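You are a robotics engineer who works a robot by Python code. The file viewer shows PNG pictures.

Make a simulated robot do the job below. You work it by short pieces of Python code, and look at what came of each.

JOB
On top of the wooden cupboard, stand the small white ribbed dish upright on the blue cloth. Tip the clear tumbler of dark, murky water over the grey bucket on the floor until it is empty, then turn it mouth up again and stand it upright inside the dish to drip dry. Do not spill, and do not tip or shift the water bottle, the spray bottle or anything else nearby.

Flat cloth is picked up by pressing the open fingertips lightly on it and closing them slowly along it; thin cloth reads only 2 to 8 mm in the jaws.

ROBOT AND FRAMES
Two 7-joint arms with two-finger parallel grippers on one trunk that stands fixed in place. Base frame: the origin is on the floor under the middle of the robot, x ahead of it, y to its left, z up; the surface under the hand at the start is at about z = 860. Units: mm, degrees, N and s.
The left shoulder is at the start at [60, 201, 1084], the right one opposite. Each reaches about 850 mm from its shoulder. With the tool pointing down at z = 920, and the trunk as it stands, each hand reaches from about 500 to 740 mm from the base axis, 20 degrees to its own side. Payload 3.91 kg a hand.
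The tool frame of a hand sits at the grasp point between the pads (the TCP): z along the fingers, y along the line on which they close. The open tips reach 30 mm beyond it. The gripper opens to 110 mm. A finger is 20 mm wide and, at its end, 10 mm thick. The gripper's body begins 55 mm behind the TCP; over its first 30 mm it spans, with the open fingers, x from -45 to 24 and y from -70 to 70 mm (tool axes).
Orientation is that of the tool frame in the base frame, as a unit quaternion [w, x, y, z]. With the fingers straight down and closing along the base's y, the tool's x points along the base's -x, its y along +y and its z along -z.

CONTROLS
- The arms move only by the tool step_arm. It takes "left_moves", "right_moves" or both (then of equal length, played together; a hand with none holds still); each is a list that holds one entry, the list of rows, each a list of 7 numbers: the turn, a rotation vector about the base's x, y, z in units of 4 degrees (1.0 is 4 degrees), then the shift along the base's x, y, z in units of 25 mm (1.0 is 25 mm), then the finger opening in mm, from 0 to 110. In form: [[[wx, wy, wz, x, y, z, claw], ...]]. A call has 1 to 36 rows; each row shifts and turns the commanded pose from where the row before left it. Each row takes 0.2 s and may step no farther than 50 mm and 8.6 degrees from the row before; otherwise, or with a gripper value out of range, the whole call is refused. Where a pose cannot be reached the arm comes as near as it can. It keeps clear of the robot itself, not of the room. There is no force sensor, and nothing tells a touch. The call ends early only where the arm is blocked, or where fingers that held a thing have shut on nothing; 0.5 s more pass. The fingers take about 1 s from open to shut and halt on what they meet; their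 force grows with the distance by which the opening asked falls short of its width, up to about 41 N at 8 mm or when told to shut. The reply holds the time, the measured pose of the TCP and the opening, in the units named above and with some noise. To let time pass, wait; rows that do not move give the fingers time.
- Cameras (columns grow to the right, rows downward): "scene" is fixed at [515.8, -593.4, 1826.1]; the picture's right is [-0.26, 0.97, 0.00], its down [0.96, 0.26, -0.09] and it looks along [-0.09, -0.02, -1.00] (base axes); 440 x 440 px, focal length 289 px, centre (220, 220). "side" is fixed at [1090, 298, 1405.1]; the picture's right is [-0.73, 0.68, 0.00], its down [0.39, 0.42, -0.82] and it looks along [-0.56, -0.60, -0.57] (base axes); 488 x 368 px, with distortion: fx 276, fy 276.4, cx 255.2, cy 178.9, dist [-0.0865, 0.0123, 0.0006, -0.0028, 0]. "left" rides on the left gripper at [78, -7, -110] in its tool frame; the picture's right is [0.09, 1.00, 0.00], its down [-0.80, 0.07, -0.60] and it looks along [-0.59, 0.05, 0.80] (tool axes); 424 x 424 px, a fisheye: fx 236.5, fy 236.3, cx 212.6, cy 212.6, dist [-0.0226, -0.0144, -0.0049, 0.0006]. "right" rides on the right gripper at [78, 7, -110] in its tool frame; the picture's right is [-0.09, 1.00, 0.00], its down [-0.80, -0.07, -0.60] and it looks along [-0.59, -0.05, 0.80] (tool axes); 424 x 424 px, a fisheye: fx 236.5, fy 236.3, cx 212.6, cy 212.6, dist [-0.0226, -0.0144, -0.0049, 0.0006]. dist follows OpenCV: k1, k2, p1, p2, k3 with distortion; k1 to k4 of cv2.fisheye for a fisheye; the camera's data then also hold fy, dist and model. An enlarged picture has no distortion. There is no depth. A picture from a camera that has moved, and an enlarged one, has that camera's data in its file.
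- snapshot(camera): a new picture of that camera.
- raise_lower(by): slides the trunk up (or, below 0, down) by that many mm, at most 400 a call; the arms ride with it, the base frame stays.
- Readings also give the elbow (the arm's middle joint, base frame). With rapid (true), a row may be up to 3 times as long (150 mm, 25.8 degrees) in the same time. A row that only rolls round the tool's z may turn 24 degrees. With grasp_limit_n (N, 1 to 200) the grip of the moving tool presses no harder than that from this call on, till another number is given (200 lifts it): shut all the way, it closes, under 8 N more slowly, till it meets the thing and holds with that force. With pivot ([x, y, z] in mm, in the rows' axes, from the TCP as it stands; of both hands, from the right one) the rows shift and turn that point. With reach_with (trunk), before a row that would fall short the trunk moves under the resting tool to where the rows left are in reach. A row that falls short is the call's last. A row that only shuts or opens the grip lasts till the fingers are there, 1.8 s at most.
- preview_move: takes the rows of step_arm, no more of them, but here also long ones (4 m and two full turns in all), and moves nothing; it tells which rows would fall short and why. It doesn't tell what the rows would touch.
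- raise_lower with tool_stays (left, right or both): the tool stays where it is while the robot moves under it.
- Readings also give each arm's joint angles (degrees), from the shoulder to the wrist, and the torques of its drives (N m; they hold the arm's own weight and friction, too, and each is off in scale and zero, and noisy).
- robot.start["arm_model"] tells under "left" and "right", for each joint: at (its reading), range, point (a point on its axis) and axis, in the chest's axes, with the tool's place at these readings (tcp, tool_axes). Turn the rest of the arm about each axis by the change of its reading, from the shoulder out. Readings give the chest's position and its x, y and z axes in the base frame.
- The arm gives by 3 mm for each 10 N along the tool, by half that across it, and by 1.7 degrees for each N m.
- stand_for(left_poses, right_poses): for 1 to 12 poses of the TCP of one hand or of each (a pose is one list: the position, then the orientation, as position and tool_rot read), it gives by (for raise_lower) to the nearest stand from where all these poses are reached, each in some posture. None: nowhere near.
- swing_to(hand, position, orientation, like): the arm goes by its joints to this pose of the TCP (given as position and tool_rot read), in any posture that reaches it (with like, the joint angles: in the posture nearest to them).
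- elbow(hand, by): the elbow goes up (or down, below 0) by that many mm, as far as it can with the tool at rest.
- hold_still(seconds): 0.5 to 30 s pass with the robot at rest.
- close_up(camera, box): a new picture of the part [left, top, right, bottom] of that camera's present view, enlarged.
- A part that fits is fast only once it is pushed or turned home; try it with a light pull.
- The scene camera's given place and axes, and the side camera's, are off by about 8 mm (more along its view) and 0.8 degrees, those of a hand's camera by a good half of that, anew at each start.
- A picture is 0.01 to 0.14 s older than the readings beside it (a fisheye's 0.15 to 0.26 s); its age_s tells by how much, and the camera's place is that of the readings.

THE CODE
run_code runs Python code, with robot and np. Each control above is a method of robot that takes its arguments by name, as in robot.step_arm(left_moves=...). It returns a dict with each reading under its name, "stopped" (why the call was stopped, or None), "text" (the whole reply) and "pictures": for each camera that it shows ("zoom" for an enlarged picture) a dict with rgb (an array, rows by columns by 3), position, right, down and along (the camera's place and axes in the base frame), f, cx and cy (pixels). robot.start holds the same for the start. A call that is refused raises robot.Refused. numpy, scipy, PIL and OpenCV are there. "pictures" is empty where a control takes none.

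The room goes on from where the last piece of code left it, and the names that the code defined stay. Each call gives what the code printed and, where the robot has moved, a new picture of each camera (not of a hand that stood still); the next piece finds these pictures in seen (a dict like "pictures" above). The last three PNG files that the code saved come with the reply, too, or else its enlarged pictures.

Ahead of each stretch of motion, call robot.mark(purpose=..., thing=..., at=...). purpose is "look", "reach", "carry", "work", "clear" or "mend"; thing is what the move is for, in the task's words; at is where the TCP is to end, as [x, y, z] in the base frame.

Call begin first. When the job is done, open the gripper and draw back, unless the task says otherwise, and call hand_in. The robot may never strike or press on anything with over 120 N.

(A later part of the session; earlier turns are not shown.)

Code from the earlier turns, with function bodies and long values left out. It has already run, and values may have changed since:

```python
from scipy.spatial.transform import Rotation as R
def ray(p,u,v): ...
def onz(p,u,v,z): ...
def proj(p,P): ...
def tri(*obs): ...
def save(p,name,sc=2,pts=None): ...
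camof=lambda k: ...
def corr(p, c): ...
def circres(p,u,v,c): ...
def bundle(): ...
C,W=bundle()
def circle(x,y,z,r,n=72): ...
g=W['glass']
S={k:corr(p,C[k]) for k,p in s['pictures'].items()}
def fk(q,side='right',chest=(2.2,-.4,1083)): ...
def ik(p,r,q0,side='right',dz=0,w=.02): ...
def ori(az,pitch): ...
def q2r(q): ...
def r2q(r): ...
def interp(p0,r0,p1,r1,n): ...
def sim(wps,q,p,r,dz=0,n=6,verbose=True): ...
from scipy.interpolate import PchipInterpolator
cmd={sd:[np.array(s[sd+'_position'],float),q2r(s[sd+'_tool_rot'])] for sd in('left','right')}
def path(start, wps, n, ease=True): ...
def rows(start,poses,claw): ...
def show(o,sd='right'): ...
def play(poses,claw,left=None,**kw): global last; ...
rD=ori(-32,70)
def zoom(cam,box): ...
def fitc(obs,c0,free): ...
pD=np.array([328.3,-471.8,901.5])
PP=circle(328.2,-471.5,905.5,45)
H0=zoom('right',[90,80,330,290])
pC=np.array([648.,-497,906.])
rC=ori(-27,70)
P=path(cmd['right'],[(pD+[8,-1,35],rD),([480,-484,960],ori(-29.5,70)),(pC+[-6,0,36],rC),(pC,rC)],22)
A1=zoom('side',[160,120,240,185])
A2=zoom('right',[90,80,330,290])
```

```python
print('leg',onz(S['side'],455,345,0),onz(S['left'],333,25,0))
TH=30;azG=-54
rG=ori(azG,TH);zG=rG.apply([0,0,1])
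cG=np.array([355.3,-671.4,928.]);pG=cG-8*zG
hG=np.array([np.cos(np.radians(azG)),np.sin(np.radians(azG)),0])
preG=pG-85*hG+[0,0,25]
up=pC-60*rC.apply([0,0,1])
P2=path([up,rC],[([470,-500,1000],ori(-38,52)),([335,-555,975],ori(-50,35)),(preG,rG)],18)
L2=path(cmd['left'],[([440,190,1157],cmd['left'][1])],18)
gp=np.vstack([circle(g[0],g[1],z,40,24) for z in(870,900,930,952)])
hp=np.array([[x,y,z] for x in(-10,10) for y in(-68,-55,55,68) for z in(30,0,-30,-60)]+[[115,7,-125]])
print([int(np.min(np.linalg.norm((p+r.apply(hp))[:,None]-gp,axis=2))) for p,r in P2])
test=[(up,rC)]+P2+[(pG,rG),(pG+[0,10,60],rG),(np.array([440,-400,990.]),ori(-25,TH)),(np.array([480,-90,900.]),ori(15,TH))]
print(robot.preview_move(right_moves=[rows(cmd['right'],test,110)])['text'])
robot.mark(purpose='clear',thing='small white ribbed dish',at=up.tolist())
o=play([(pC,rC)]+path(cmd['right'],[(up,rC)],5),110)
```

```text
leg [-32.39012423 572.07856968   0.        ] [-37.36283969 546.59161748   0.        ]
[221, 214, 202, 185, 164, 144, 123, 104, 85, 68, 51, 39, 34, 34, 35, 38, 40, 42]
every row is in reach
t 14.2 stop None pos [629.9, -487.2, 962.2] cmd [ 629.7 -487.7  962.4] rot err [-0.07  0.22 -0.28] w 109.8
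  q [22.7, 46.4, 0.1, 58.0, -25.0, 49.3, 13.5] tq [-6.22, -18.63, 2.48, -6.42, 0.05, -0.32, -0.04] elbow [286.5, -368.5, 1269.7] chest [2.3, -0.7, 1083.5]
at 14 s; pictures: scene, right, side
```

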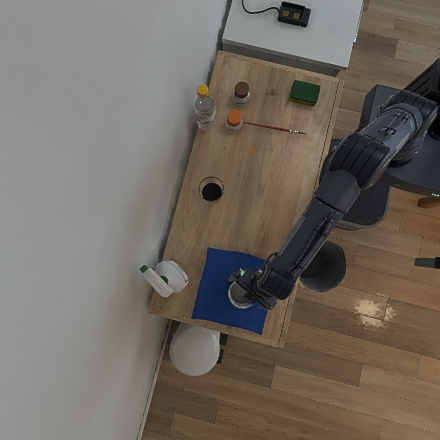

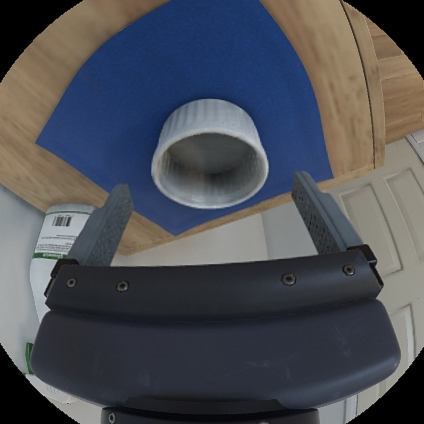

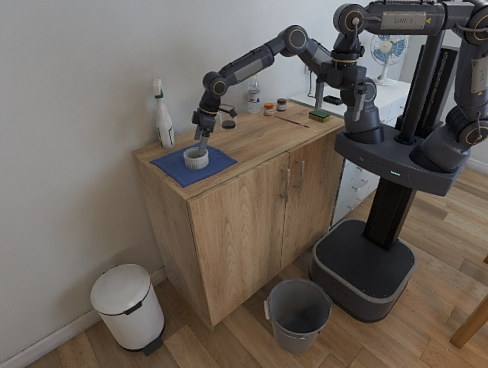

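```python
D_r=zoom('right',[130,80,290,230]);D_o=o
robot.mark(purpose='reach',thing='clear tumbler of dark, murky water',at=pG.tolist())
o=play(P2,110,left=L2)
A1=zoom('side',[205,95,285,155]);A2=zoom('right',[110,60,310,260]);A3=zoom('scene',[180,155,254,229])
PP=np.vstack([circle(*g),circle(g[0],g[1],861,34.5)])
save(A1,'a.png',pts=PP);save(A2,'b.png',pts=PP);save(A3,'c.png',pts=PP)
```

```text
t 19.0 stop None pos [440.0, 191.2, 1157.9] cmd [ 440.  190. 1157.] rot err [0. 0. 0.] w 110.0
  q [-23.0, 15.2, -9.4, 87.4, -17.2, 83.0, 16.7] tq [-4.37, -9.42, 3.05, -6.33, 0.0, -0.01, -0.24] elbow [140.7, 278.8, 1403.0] chest [1.3, -1.1, 1084.8]
t 19.0 stop None pos [299.6, -595.0, 959.6] cmd [ 301.3 -597.   957. ] rot err [ 0.03  0.18 -0.15] w 109.8
  q [0.2, 49.0, -80.6, 128.4, -26.2, -55.9, 50.2] tq [-3.96, -9.42, -3.34, -1.84, 0.67, -0.65, 0.0] elbow [314.2, -278.6, 1290.2] chest [1.3, -1.1, 1084.8]
at 19 s; pictures: scene, right, left, side, a.png, b.png, c.png
```

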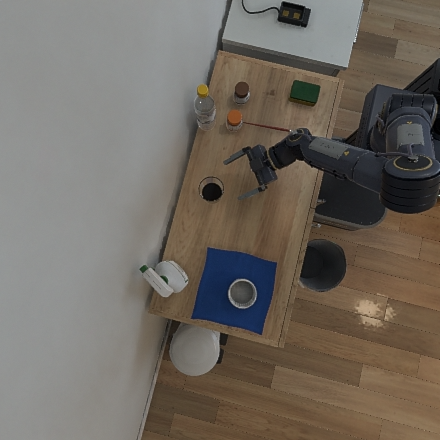

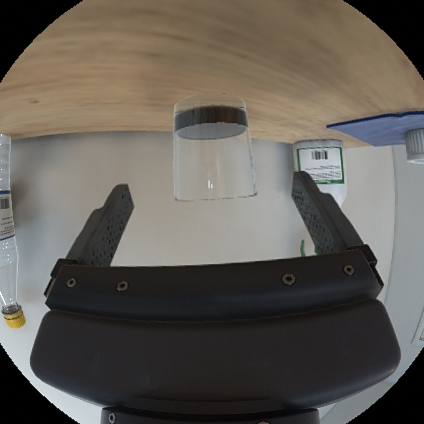

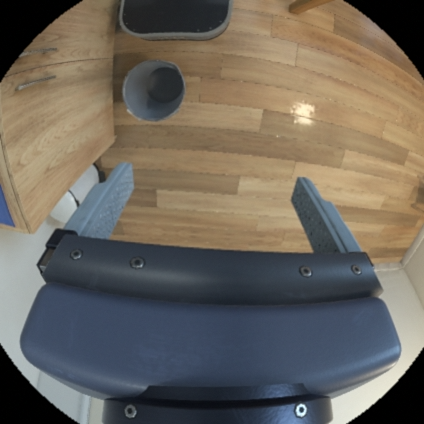

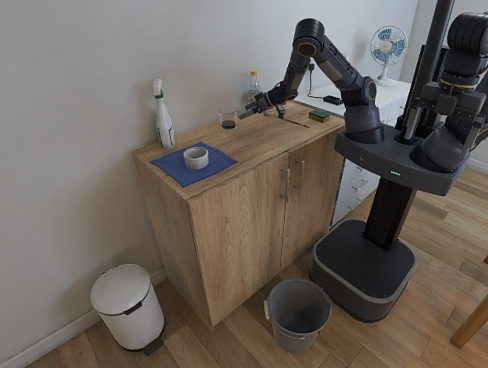

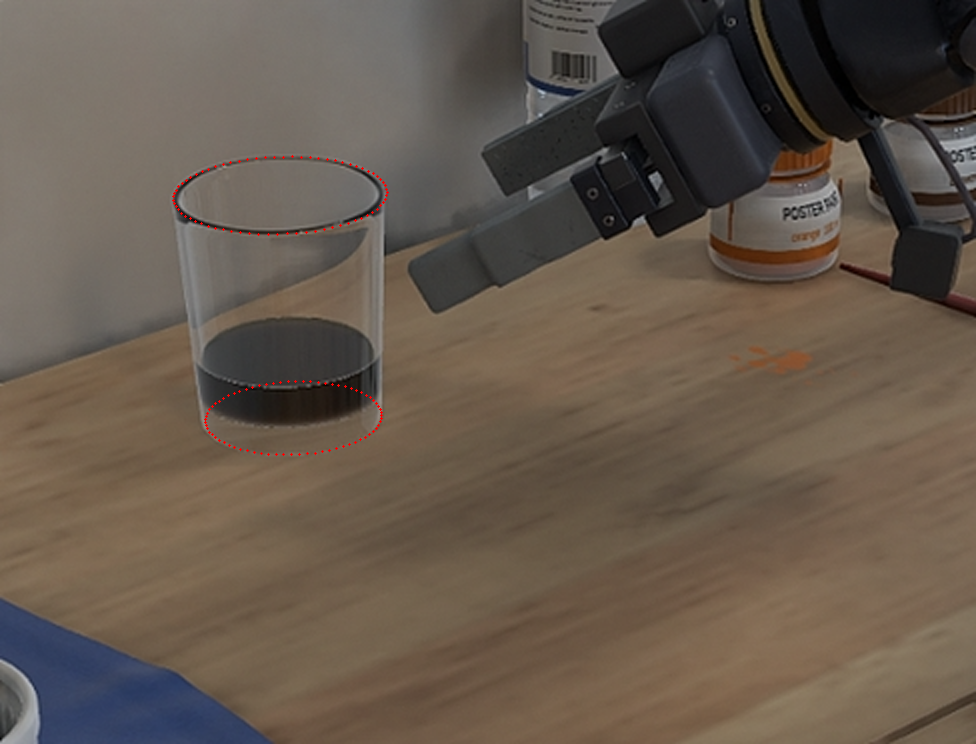

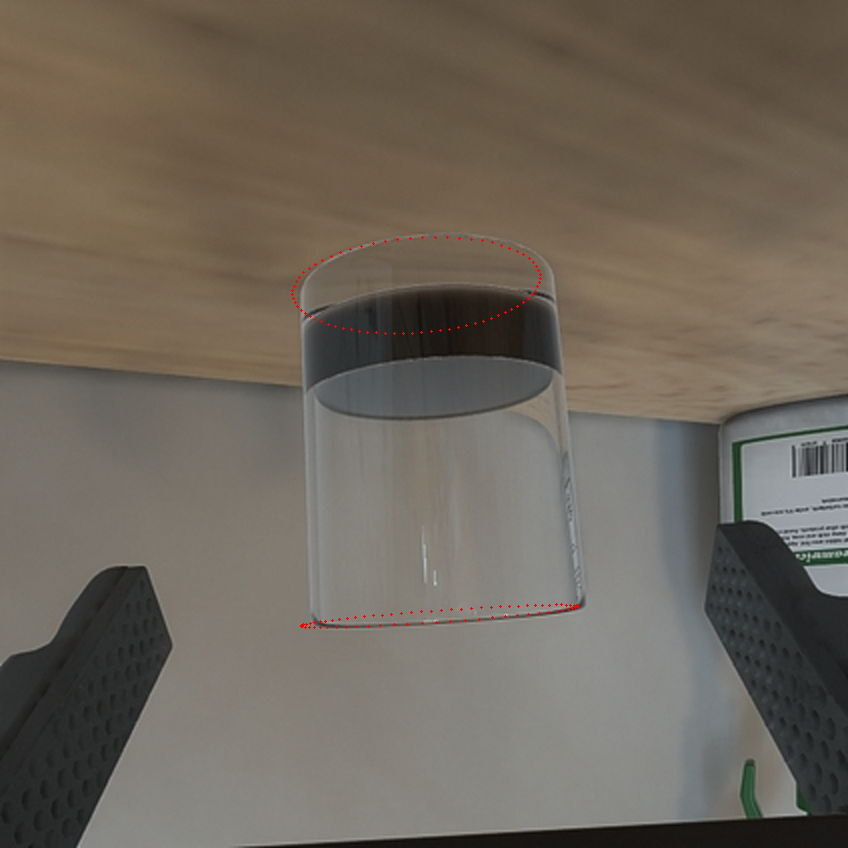

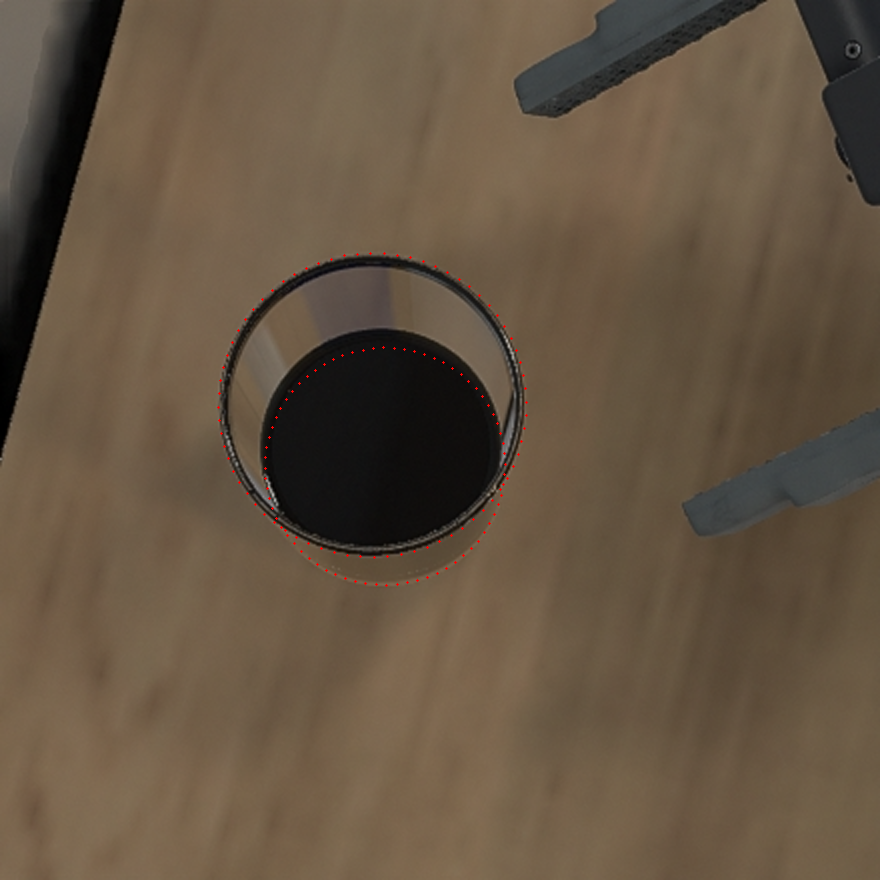

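```python
def meas(o): return np.array(o['right_position']),q2r(o['right_tool_rot'])
pm,rm=meas(o)
tips=np.array([pm+rm.apply([a,b,30]) for a in(-10,10) for b in(-65,-55,55,65)])
save(A3,'c.png',pts=tips)
D_sc=zoom('scene',[205,256,279,330]);D_sd=zoom('side',[165,130,230,180])
PP=circle(646.5,-496.2,911,45.1)
save(D_sc,'a.png',pts=PP);save(D_sd,'b.png',pts=PP)
print((proj(A3,tips)*2).round(0),(proj(A1,tips)*2).round(0))
```

```text
[[505.  86.]
 [519. 120.]
 [676. 506.]
 [690. 541.]
 [540.  90.]
 [554. 124.]
 [708. 502.]
 [722. 537.]] [[482. 142.]
 [476. 151.]
 [408. 256.]
 [402. 267.]
 [508. 186.]
 [503. 195.]
 [437. 304.]
 [430. 314.]]
at 19 s; pictures: c.png, a.png, b.png
```

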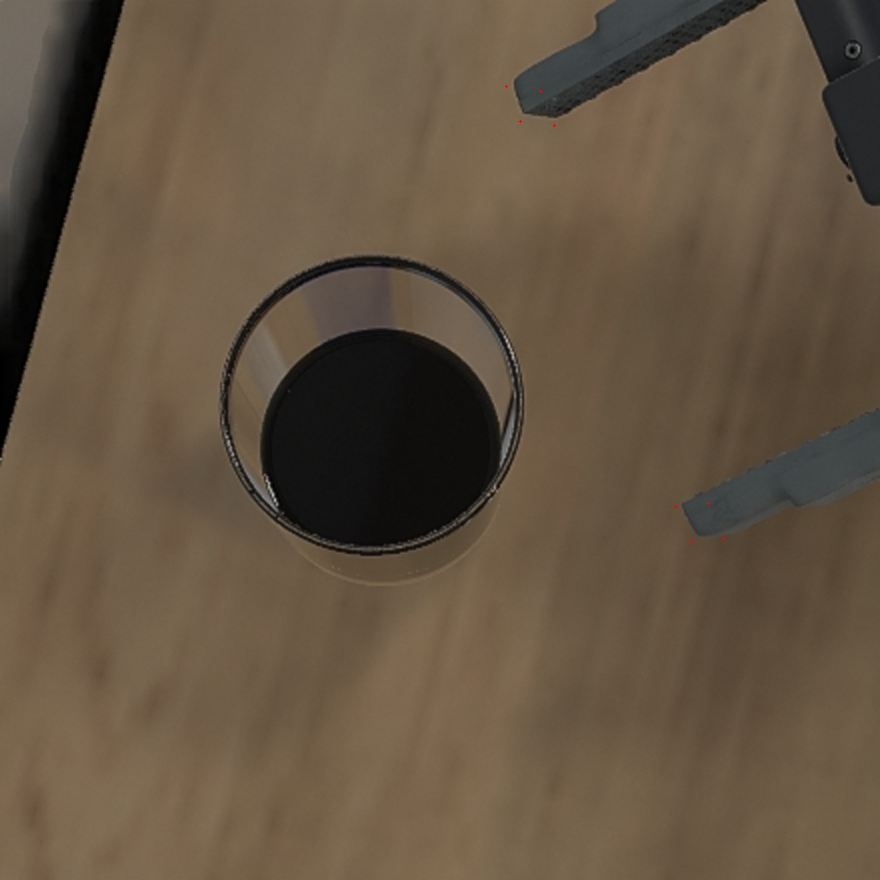

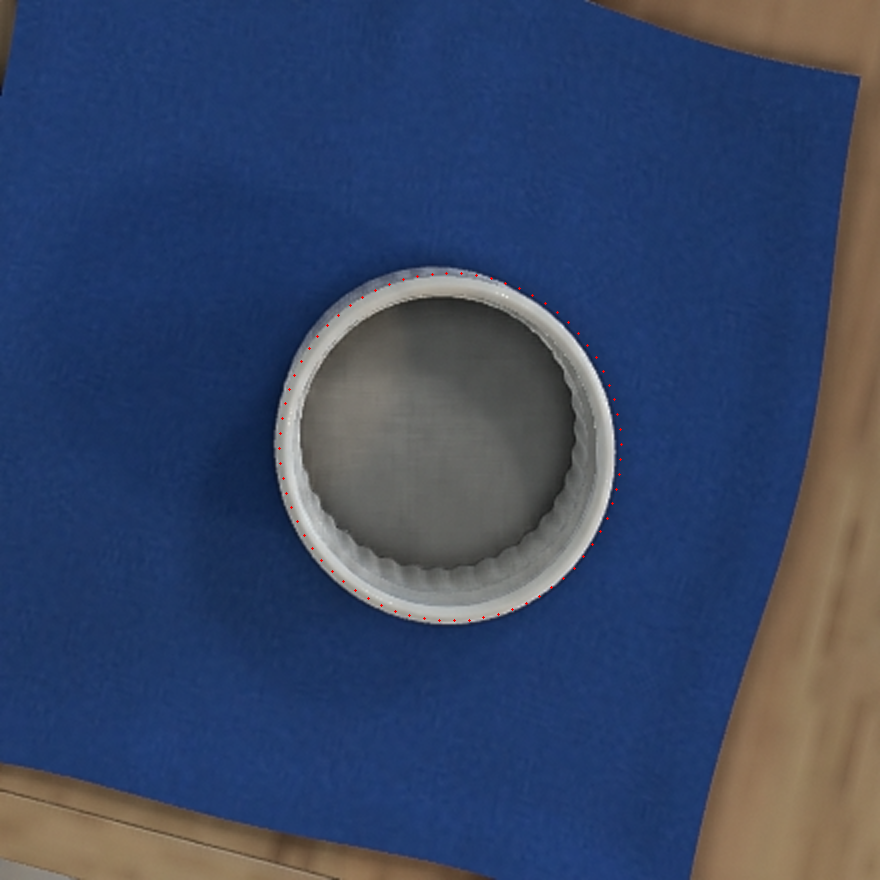

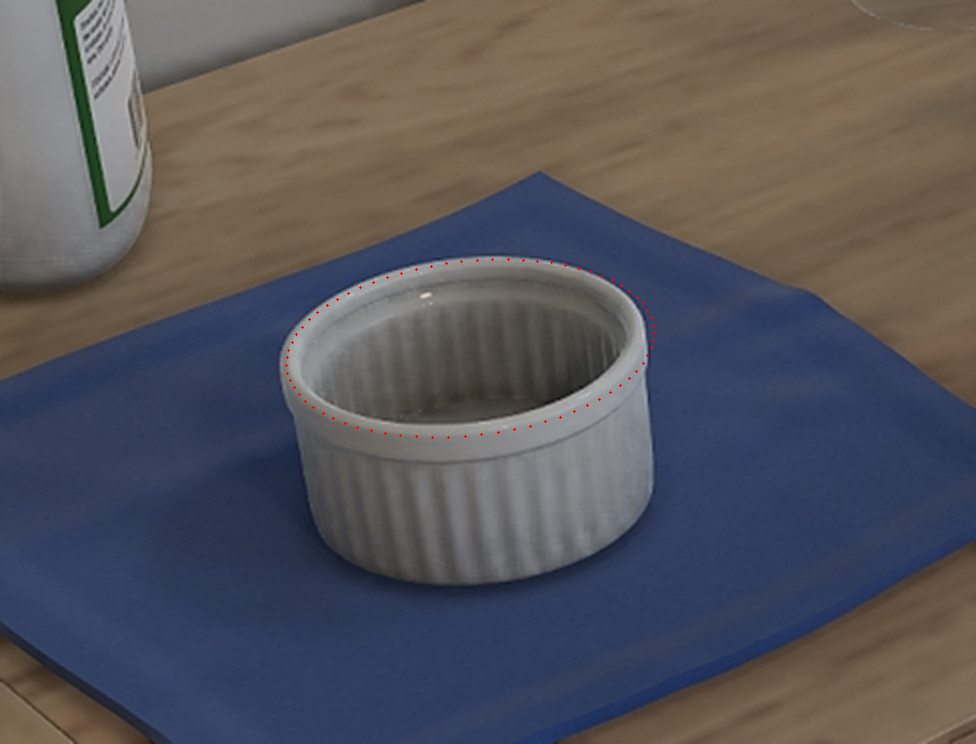

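```python
pG=np.array([355.3,-671.4,926.])-7*zG+2*rG.apply([0,1,0])+1.5*hG
robot.mark(purpose='reach',thing='clear tumbler of dark, murky water',at=pG.tolist())
o=play(path(cmd['right'],[(pG,rG)],8),110)
A1=zoom('side',[205,95,285,155]);A2=zoom('right',[90,60,330,290]);A3=zoom('scene',[180,155,254,229])
save(A1,'a.png');save(A2,'b.png');save(A3,'c.png')
```

```text
t 21.1 stop None pos [353.3, -664.3, 930.6] cmd [ 354.2 -666.5  929.5] rot err [-0.03  0.14 -0.33] w 109.8
  q [9.8, 54.5, -72.8, 110.2, -25.5, -47.3, 55.7] tq [-4.51, -12.13, -4.21, -2.25, 0.66, -0.59, -0.03] elbow [331.9, -314.6, 1252.1] chest [1.5, -1.3, 1084.3]
at 21 s; pictures: scene, right, side, a.png, b.png, c.png
```

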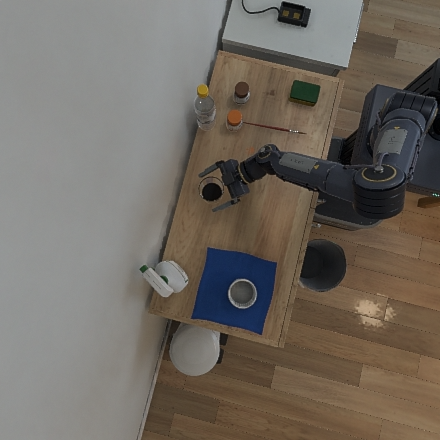

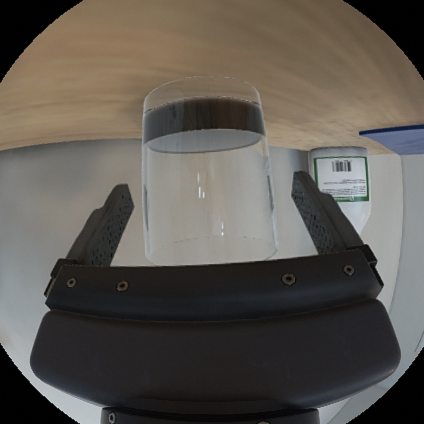

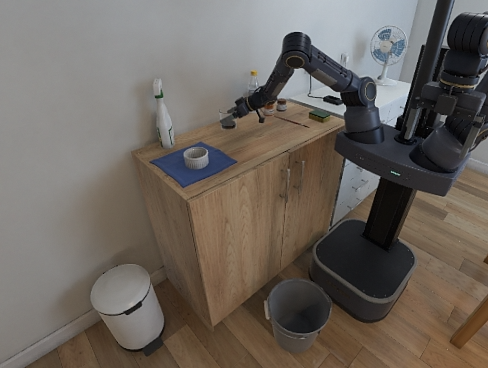

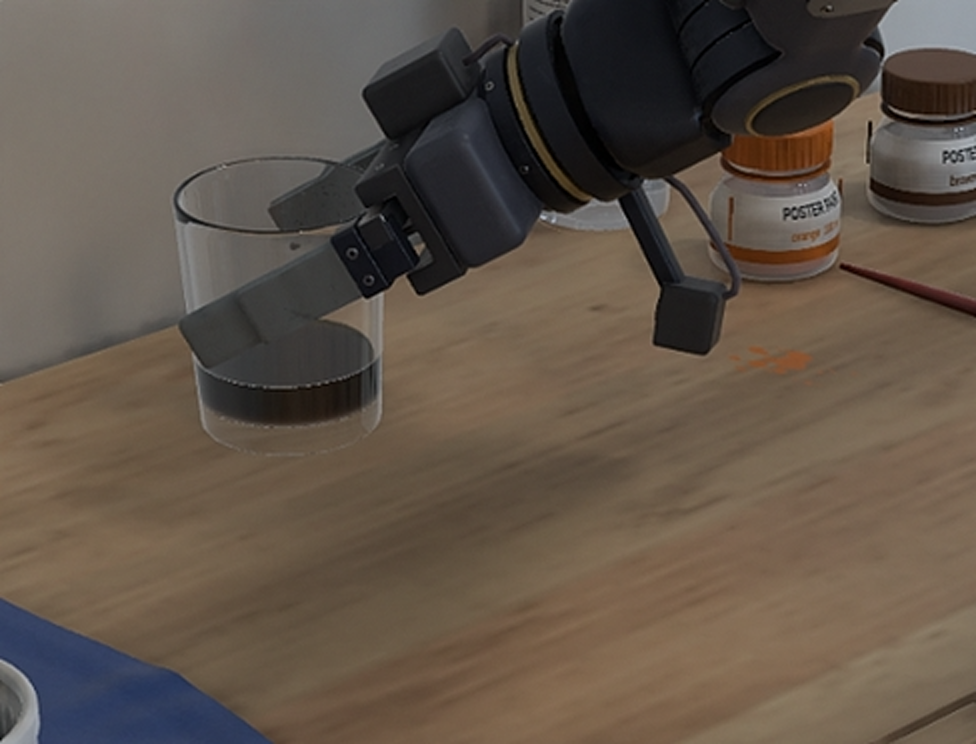

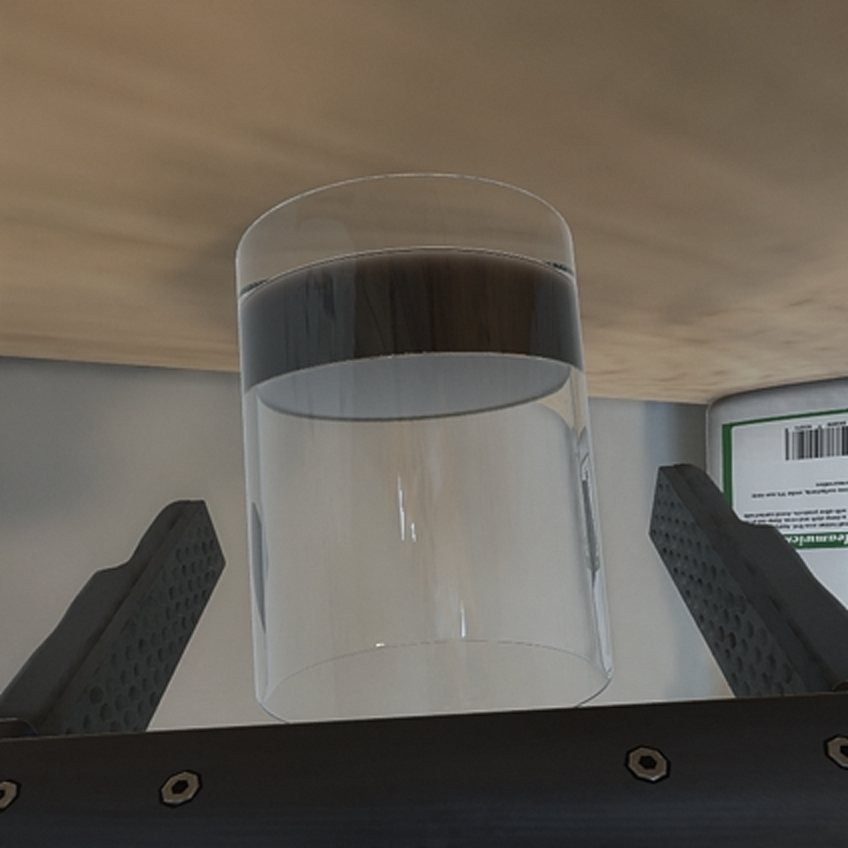

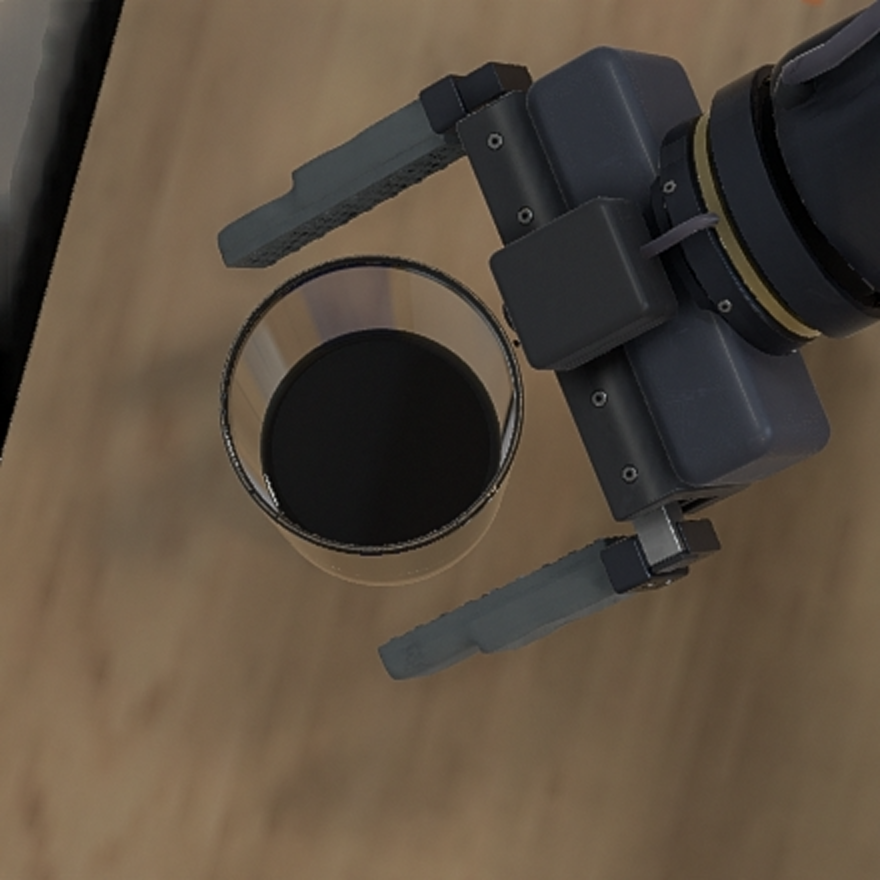

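```python
o=play([(pG,rG)],0,grasp_limit_n=35)
oG=o
H1=zoom('right',[90,60,330,290]);save(H1,'b.png')
G_sc=zoom('scene',[180,155,254,229]);save(G_sc,'c.png')
pm,rm=meas(o)
rimT=rG.inv().apply(np.array([355.3,-671.4,952])+2*rG.apply([0,1,0])+1.5*hG-pm);rimT[1]=0
upT=rG.inv().apply([0,0,1]);print(rimT,upT)
def pour_pose(az,pit,roll,lip):
    r=ori(az,pit)*R.from_euler('z',roll,degrees=True)
    u=r.apply(upT);dn=np.array([0,0,-1.])+u*u[2];dn/=np.linalg.norm(dn)
    dT=(rG*r.inv()).apply(dn);phi=np.degrees(np.arctan2(dT[1],dT[0]))-azG
    return np.array(lip)-40*dn-r.apply(rimT),r,np.degrees(np.arccos(u[2])),phi,np.degrees(np.arctan2(u[1],u[0]))
for sg,azB in((1,15),(-1,15),(1,0)):
    st=sim([('lift',pG+[0,10,60],rG),('mid',[440,-400,990],ori(-25,TH)),('out',[480,-100,930],ori(azB,TH)),('dn',[480,-60,700],ori(azB,TH))],np.array(o['right_joint angles']),pG,rG)
    wp=[]
    for pit,roll in((36,35),(42,70),(42,100),(30,125),(20,150)):
        a,b,t,phi,ua=pour_pose(azB,pit,sg*roll,[485,-57,380]);wp.append((f'  t{t:.0f} phi{phi:.0f} dir{ua:.0f} {a.round()}',a,b))
    sim(wp,st[0],st[1]-[0,0,320],st[2],dz=-320,n=4)
```

```text
t 22.6 stop None pos [353.3, -664.4, 930.3] cmd [ 354.2 -666.5  929.5] rot err [-0.16 -0.3   0.01] w 77.5
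  q [9.6, 55.3, -73.5, 110.3, -25.4, -48.2, 56.7] tq [-3.77, -11.91, -4.29, -2.05, 0.82, -0.55, -0.05] elbow [336.2, -310.8, 1245.0] chest [1.7, -0.7, 1081.2]
[-22.96209599   0.          -3.62848309] [-0.8660254  0.        -0.5      ]
lift [  2.  46. -79. 112. -34. -41.  59.] err 0.0 elb [ 303. -288. 1302.] wr [ 250. -513. 1092.]
mid [-35.  50. -82. 135. -27. -51.  46.] err 0.0 elb [ 273. -132. 1338.] wr [ 279. -325. 1092.]
out [-58.  68. -58. 133. -14. -58.  39.] err 0.0 elb [ 227.    7. 1292.] wr [ 308. -146. 1032.]
dn [-46. 107. -38. 107.  15. -68.  33.] err 0.0 elb [ 286.   51. 1071.] wr [ 308. -106.  802.]
  t30 phi-69 dir-74 [464. -13. 383.] [-40.  96. -24. 108.  16. -61.  49.] err 0.0 elb [318.  14. 807.] wr [304. -56. 503.]
  t56 phi-57 dir-87 [476. -15. 405.] [-28.  84. -14. 109.  13. -53.  66.] err 0.0 elb [358. -66. 853.] wr [329. -54. 542.]
  t77 phi-49 dir-104 [486. -25. 420.] [-16.  79.  -5. 110.  13. -53.  82.] err 0.0 elb [ 379. -136.  858.] wr [339. -64. 557.]
  t100 phi-46 dir-119 [486. -43. 429.] [ -4.  82.   2. 112.   2. -72. 100.] err 0.0 elb [ 395. -196.  813.] wr [315. -89. 532.]
  t122 phi-34 dir-134 [477. -59. 431.] [  8.  88.   6. 113. -11. -85. 118.] err 0.0 elb [ 395. -250.  760.] wr [ 291. -108.  501.]
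lift [  2.  46. -79. 112. -34. -41.  59.] err 0.0 elb [ 303. -288. 1302.] wr [ 250. -513. 1092.]
mid [-35.  50. -82. 135. -27. -51.  46.] err 0.0 elb [ 273. -132. 1338.] wr [ 279. -325. 1092.]
out [-58.  68. -58. 133. -14. -58.  39.] err 0.0 elb [ 227.    7. 1292.] wr [ 308. -146. 1032.]
dn [-46. 107. -38. 107.  15. -68.  33.] err 0.0 elb [ 286.   51. 1071.] wr [ 308. -106.  802.]
  t30 phi69 dir104 [ 489. -106.  383.] [-51. 115. -52. 109.   5. -65.  20.] err 0.0 elb [256.  71. 713.] wr [ 328. -148.  503.]
  t56 phi57 dir117 [498. -98. 405.] [-57. 115. -60. 111.  -7. -59.   0.] err 0.0 elb [228.  89. 717.] wr [ 351. -138.  542.]
  t77 phi49 dir134 [502. -84. 420.] [-61. 115. -61. 111.  -9. -57. -25.] err 0.0 elb [211.  99. 721.] wr [ 355. -123.  557.]
  t100 phi46 dir149 [493. -69. 429.] [-62. 115. -53. 113.  12. -62. -65.] err 0.0 elb [204. 103. 722.] wr [ 322. -115.  531.]
  t122 phi34 dir164 [477. -60. 431.] [ -60.  115.  -45.  113.   27.  -72. -102.] err 0.0 elb [212.  98. 720.] wr [ 291. -109.  501.]
lift [  2.  46. -79. 112. -34. -41.  59.] err 0.0 elb [ 303. -288. 1302.] wr [ 250. -513. 1092.]
mid [-35.  50. -82. 135. -27. -51.  46.] err 0.0 elb [ 273. -132. 1338.] wr [ 279. -325. 1092.]
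out [-69.  74. -58. 132.   4. -43.  45.] err 0.0 elb [ 179.   51. 1276.] wr [ 302. -100. 1032.]
dn [-62. 113. -40. 105.  35. -49.  44.] err 0.0 elb [ 209.  102. 1052.] wr [302. -60. 802.]
  t30 phi-69 dir-89 [476.  -9. 383.] [-55. 101. -30. 102.  38. -45.  58.] err 0.0 elb [251.  77. 797.] wr [310.  -9. 503.]
  t56 phi-57 dir-102 [487. -14. 405.] [-42.  88. -21. 104.  34. -44.  76.] err 0.0 elb [311.   9. 853.] wr [335. -14. 542.]
  t77 phi-49 dir-119 [495. -27. 420.] [-32.  82. -13. 106.  33. -49.  94.] err 0.0 elb [345. -51. 868.] wr [342. -27. 557.]
  t100 phi-46 dir-134 [490. -43. 429.] [-24.  85.  -7. 109.  27. -71. 117.] err 0.0 elb [369. -83. 836.] wr [312. -43. 532.]
  t122 phi-34 dir-149 [477. -56. 431.] [-16.  91.  -3. 110.  20. -89. 139.] err 0.0 elb [ 386. -114.  791.] wr [284. -56. 501.]
at 23 s; pictures: scene, right, side, b.png, c.png
```

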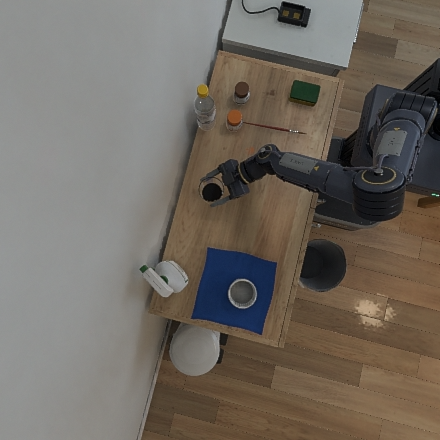

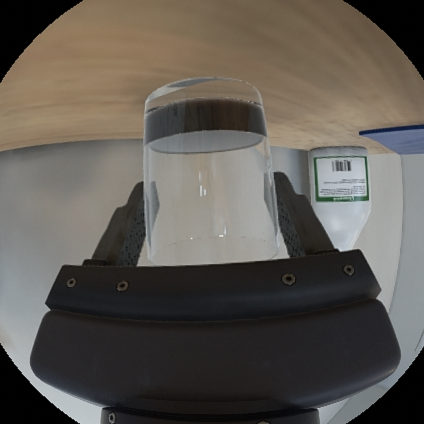

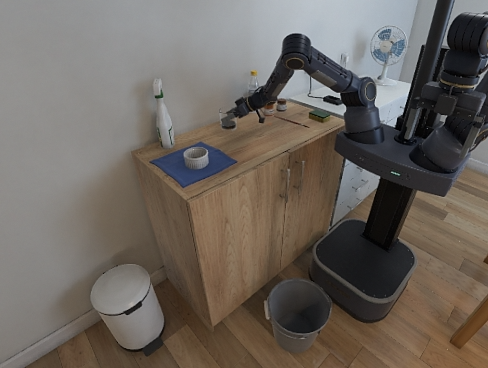

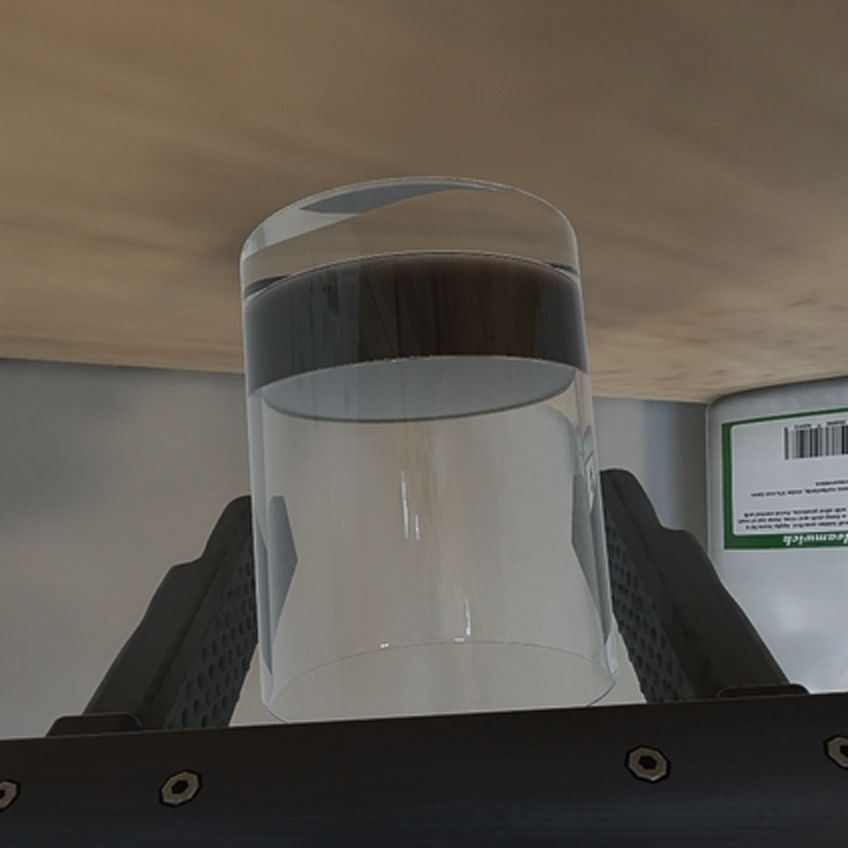

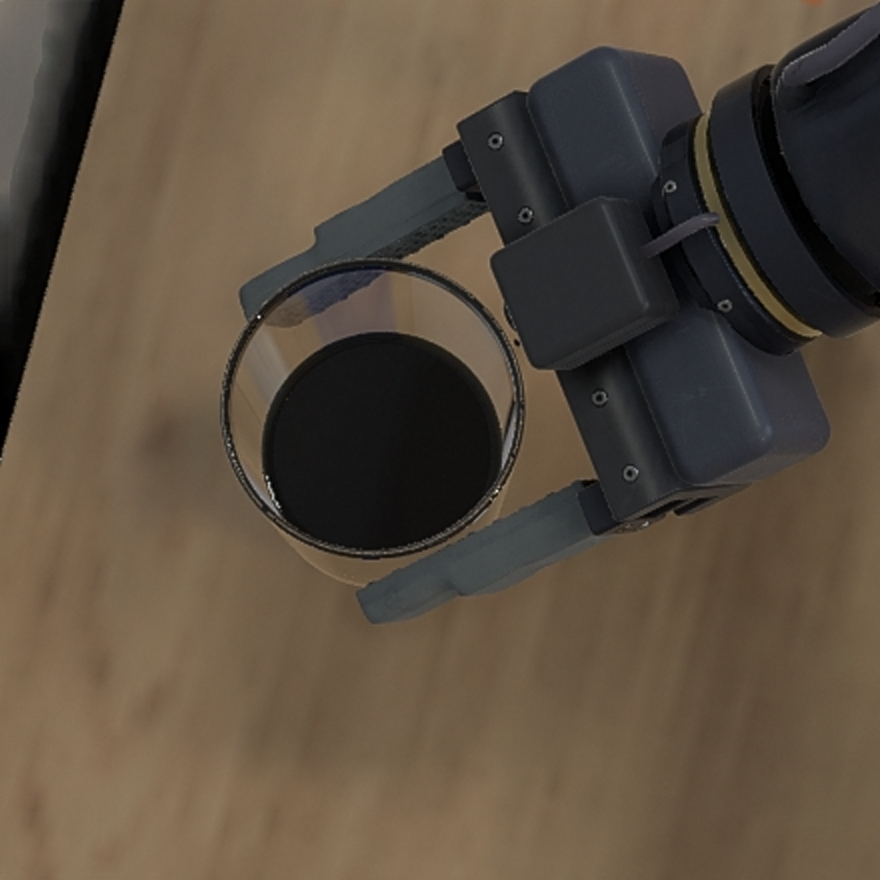

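```python
azB=18;rB=ori(azB,TH)
pB=np.array([490.,-105,760])
P3=path(cmd['right'],[(pG+[3,8,50],rG),([455,-440,1000],ori(-25,TH)),([495,-190,985],ori(8,TH)),([494,-115,890],ori(17,TH)),(pB,rB)],34)
rw=np.array(rows(cmd['right'],P3,0));print(np.linalg.norm(rw[:,3:6],axis=1).max()*25,np.linalg.norm(rw[:,:3],axis=1).max()*4)
pv=robot.preview_move(right_moves=[rw.tolist()])['text'];print(pv)
if 'every row' in pv:
    robot.mark(purpose='carry',thing='clear tumbler of dark, murky water',at=[490,-105,410])
    o=play(P3,0)
    save(zoom('right',[90,60,330,290]),'b.png')
```

```text
37.66917942385494 4.870921076110341
every row is in reach
t 30.5 stop None pos [488.6, -103.8, 760.5] cmd [ 490. -105.  760.] rot err [-0.24 -0.28 -0.5 ] w 77.5
  q [-40.3, 96.3, -43.7, 116.9, 1.0, -74.4, 33.0] tq [-5.12, -14.42, -3.45, 1.02, 0.8, -1.47, 0.04] elbow [317.1, 14.7, 1121.4] chest [2.0, 0.0, 1083.3]
at 31 s; pictures: scene, right, side, b.png
```

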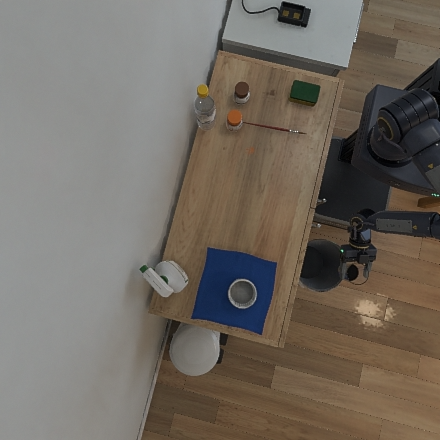

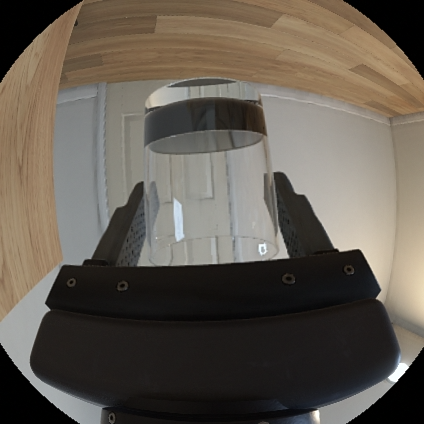

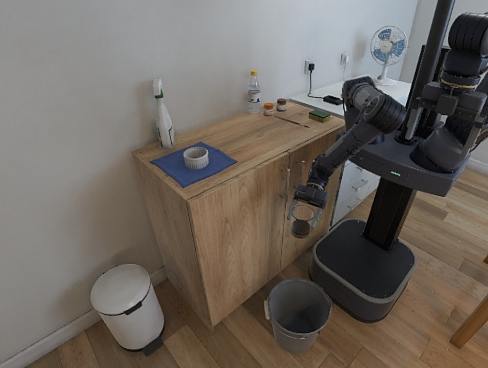

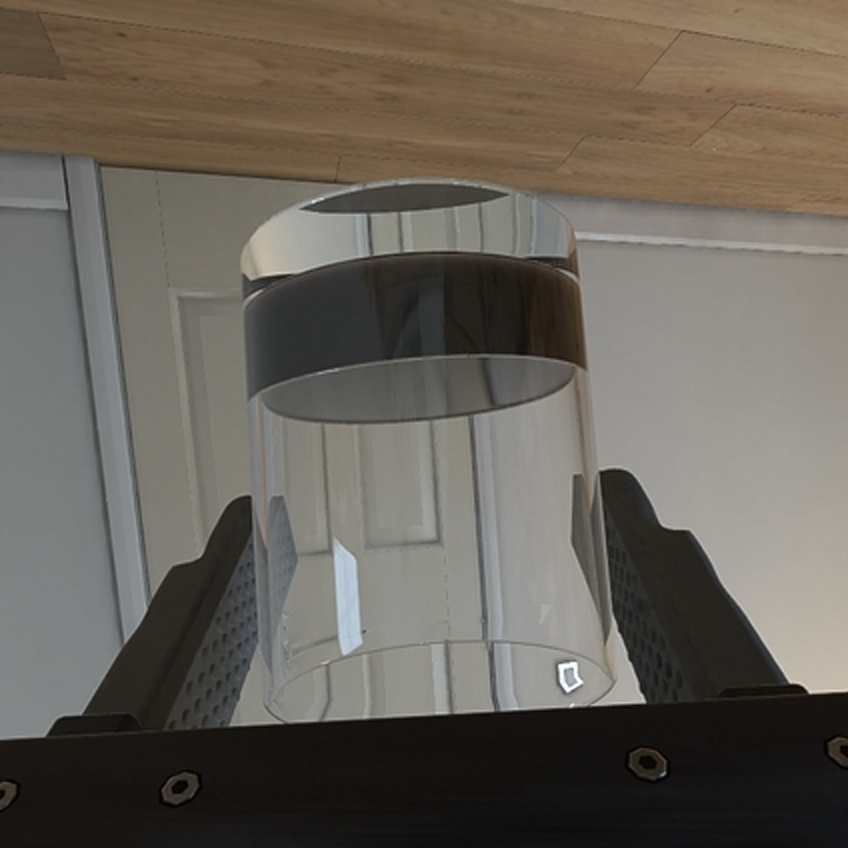

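```python
DZ=-385
def pour_path(lip,dz=0):
    keys=np.array([[0,30,0],[4,34,24],[8,39,52],[12,41,72],[24,41,112],[30,33,132],[36,20,152]],float)
    f=PchipInterpolator(keys[:,0],keys[:,1:]);out=[];info=[]
    a0=pour_pose(azB,30.1,-.6,lip)[0]
    for i in range(1,37):
        pit,roll=f(i);a,b,t,phi,ua=pour_pose(azB,pit,-roll,lip)
        k=min(1,i/9);k=k*k*(3-2*k)
        a=a+(1-k)*(cmd['right'][0]-a0)
        out.append((a,b));info.append([t,phi,ua,*a])
    return out,np.array(info)
P4,inf=pour_path([494,-68,350-DZ]);print(inf[::3].round(0),inf[-1])
rw=np.array(rows(cmd['right'],P4,0));print(np.linalg.norm(rw[:,3:6],axis=1).max()*25,np.linalg.norm(rw[:,:3],axis=1).max()*4)
print(robot.preview_move(right_moves=[rw.tolist()])['text'])
A1=zoom('scene',[290,70,440,220])
save(A1,'a.png',pts=np.array([[x,-300,z] for x in range(-100,300,10) for z in(880,1000,1100)],float))
A2=zoom('side',[240,265,360,360]);save(A2,'b.png',pts=circle(*W['bucket']))
save(robot.snapshot(camera='left')['pictures']['left'],'c.png')
```

```text
[[   5.   78.   99.  491. -107.  762.]
 [  21.   73.  103.  497. -113.  757.]
 [  38.   65.  110.  503. -115.  751.]
 [  51.   60.  117.  508. -111.  756.]
 [  61.   57.  124.  511. -106.  763.]
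 [  69.   54.  130.  512. -100.  769.]
 [  75.   51.  135.  512.  -96.  773.]
 [  81.   47.  140.  512.  -91.  777.]
 [  87.   43.  146.  511.  -86.  780.]
 [  96.   41.  153.  506.  -81.  783.]
 [ 105.   39.  159.  500.  -76.  786.]
 [ 116.   35.  165.  492.  -72.  787.]] [123.1977684   31.81691373 168.93009968 485.67511644 -70.85082486 786.28204712]
3.8430415950629313 7.53424337066618
every row is in reach
at 31 s; pictures: scene, side, a.png, b.png, c.png
```

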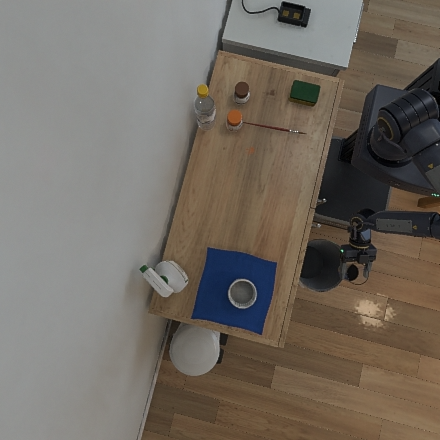

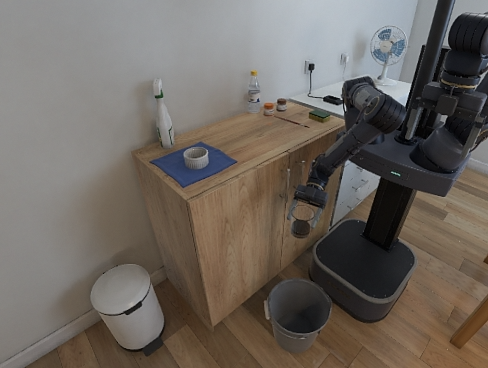

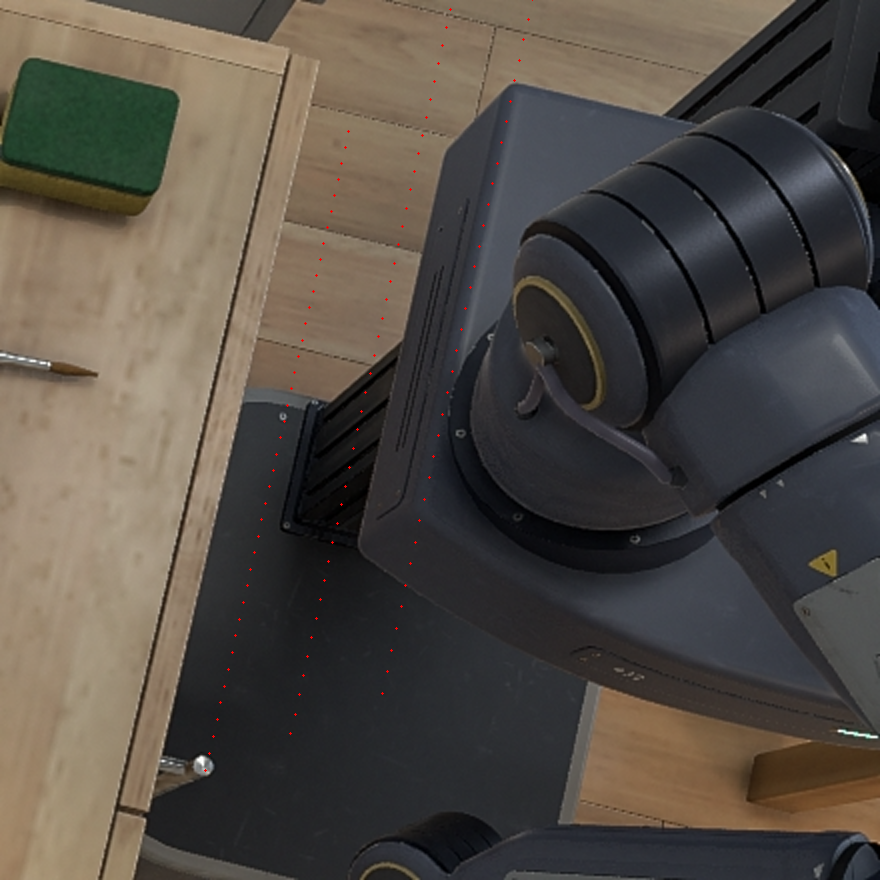

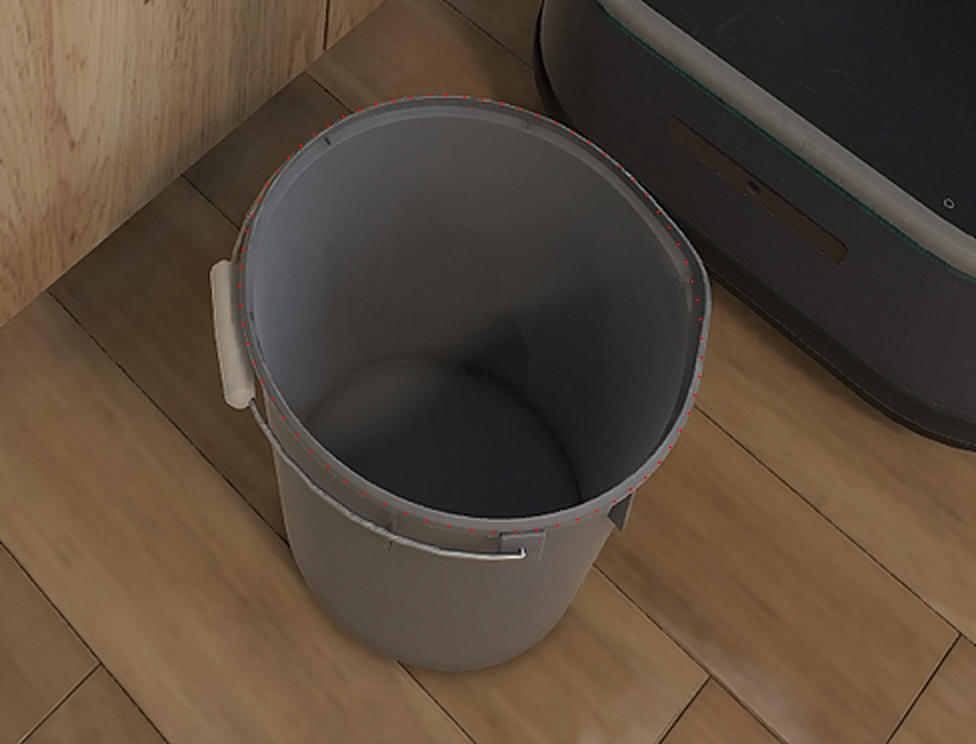

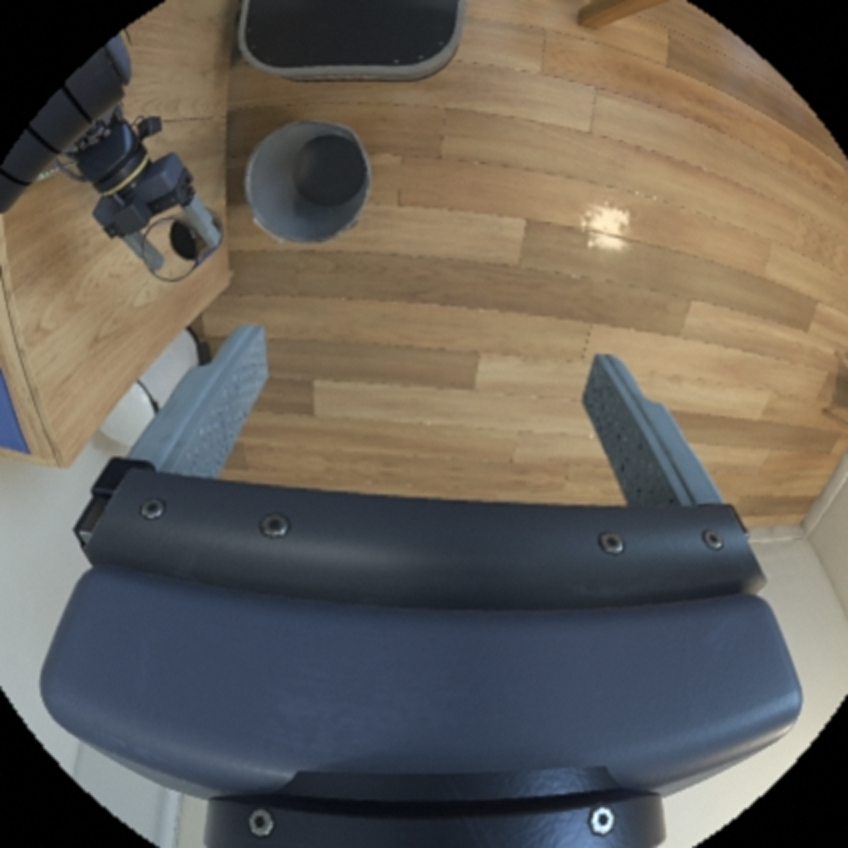

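```python
robot.mark(purpose='carry',thing='clear tumbler of dark, murky water',at=[490,-105,760+DZ])
o=robot.raise_lower(by=DZ)
for sd in cmd: cmd[sd][0]=cmd[sd][0]+[0,0,DZ]
show(o)
A2=zoom('side',[225,230,375,360]);save(A2,'b.png',pts=circle(*W['bucket']))
P4,inf=pour_path([497,-70,348])
print(robot.preview_move(right_moves=[rows(cmd['right'],P4,0)])['text'])
```

```text
t 35.6 stop None pos [487.3, -103.8, 375.8] cmd [ 490. -105.  375.] rot err [-0.21 -0.43 -0.49] w 77.5
  q [-40.3, 96.1, -43.6, 117.0, 0.9, -74.4, 32.9] tq [-4.98, -14.07, -3.17, 0.89, 0.92, -1.29, -0.01] elbow [315.2, 15.9, 739.6] chest [2.4, 0.5, 698.7]
every row is in reach
at 36 s; pictures: scene, right, left, side, b.png
```

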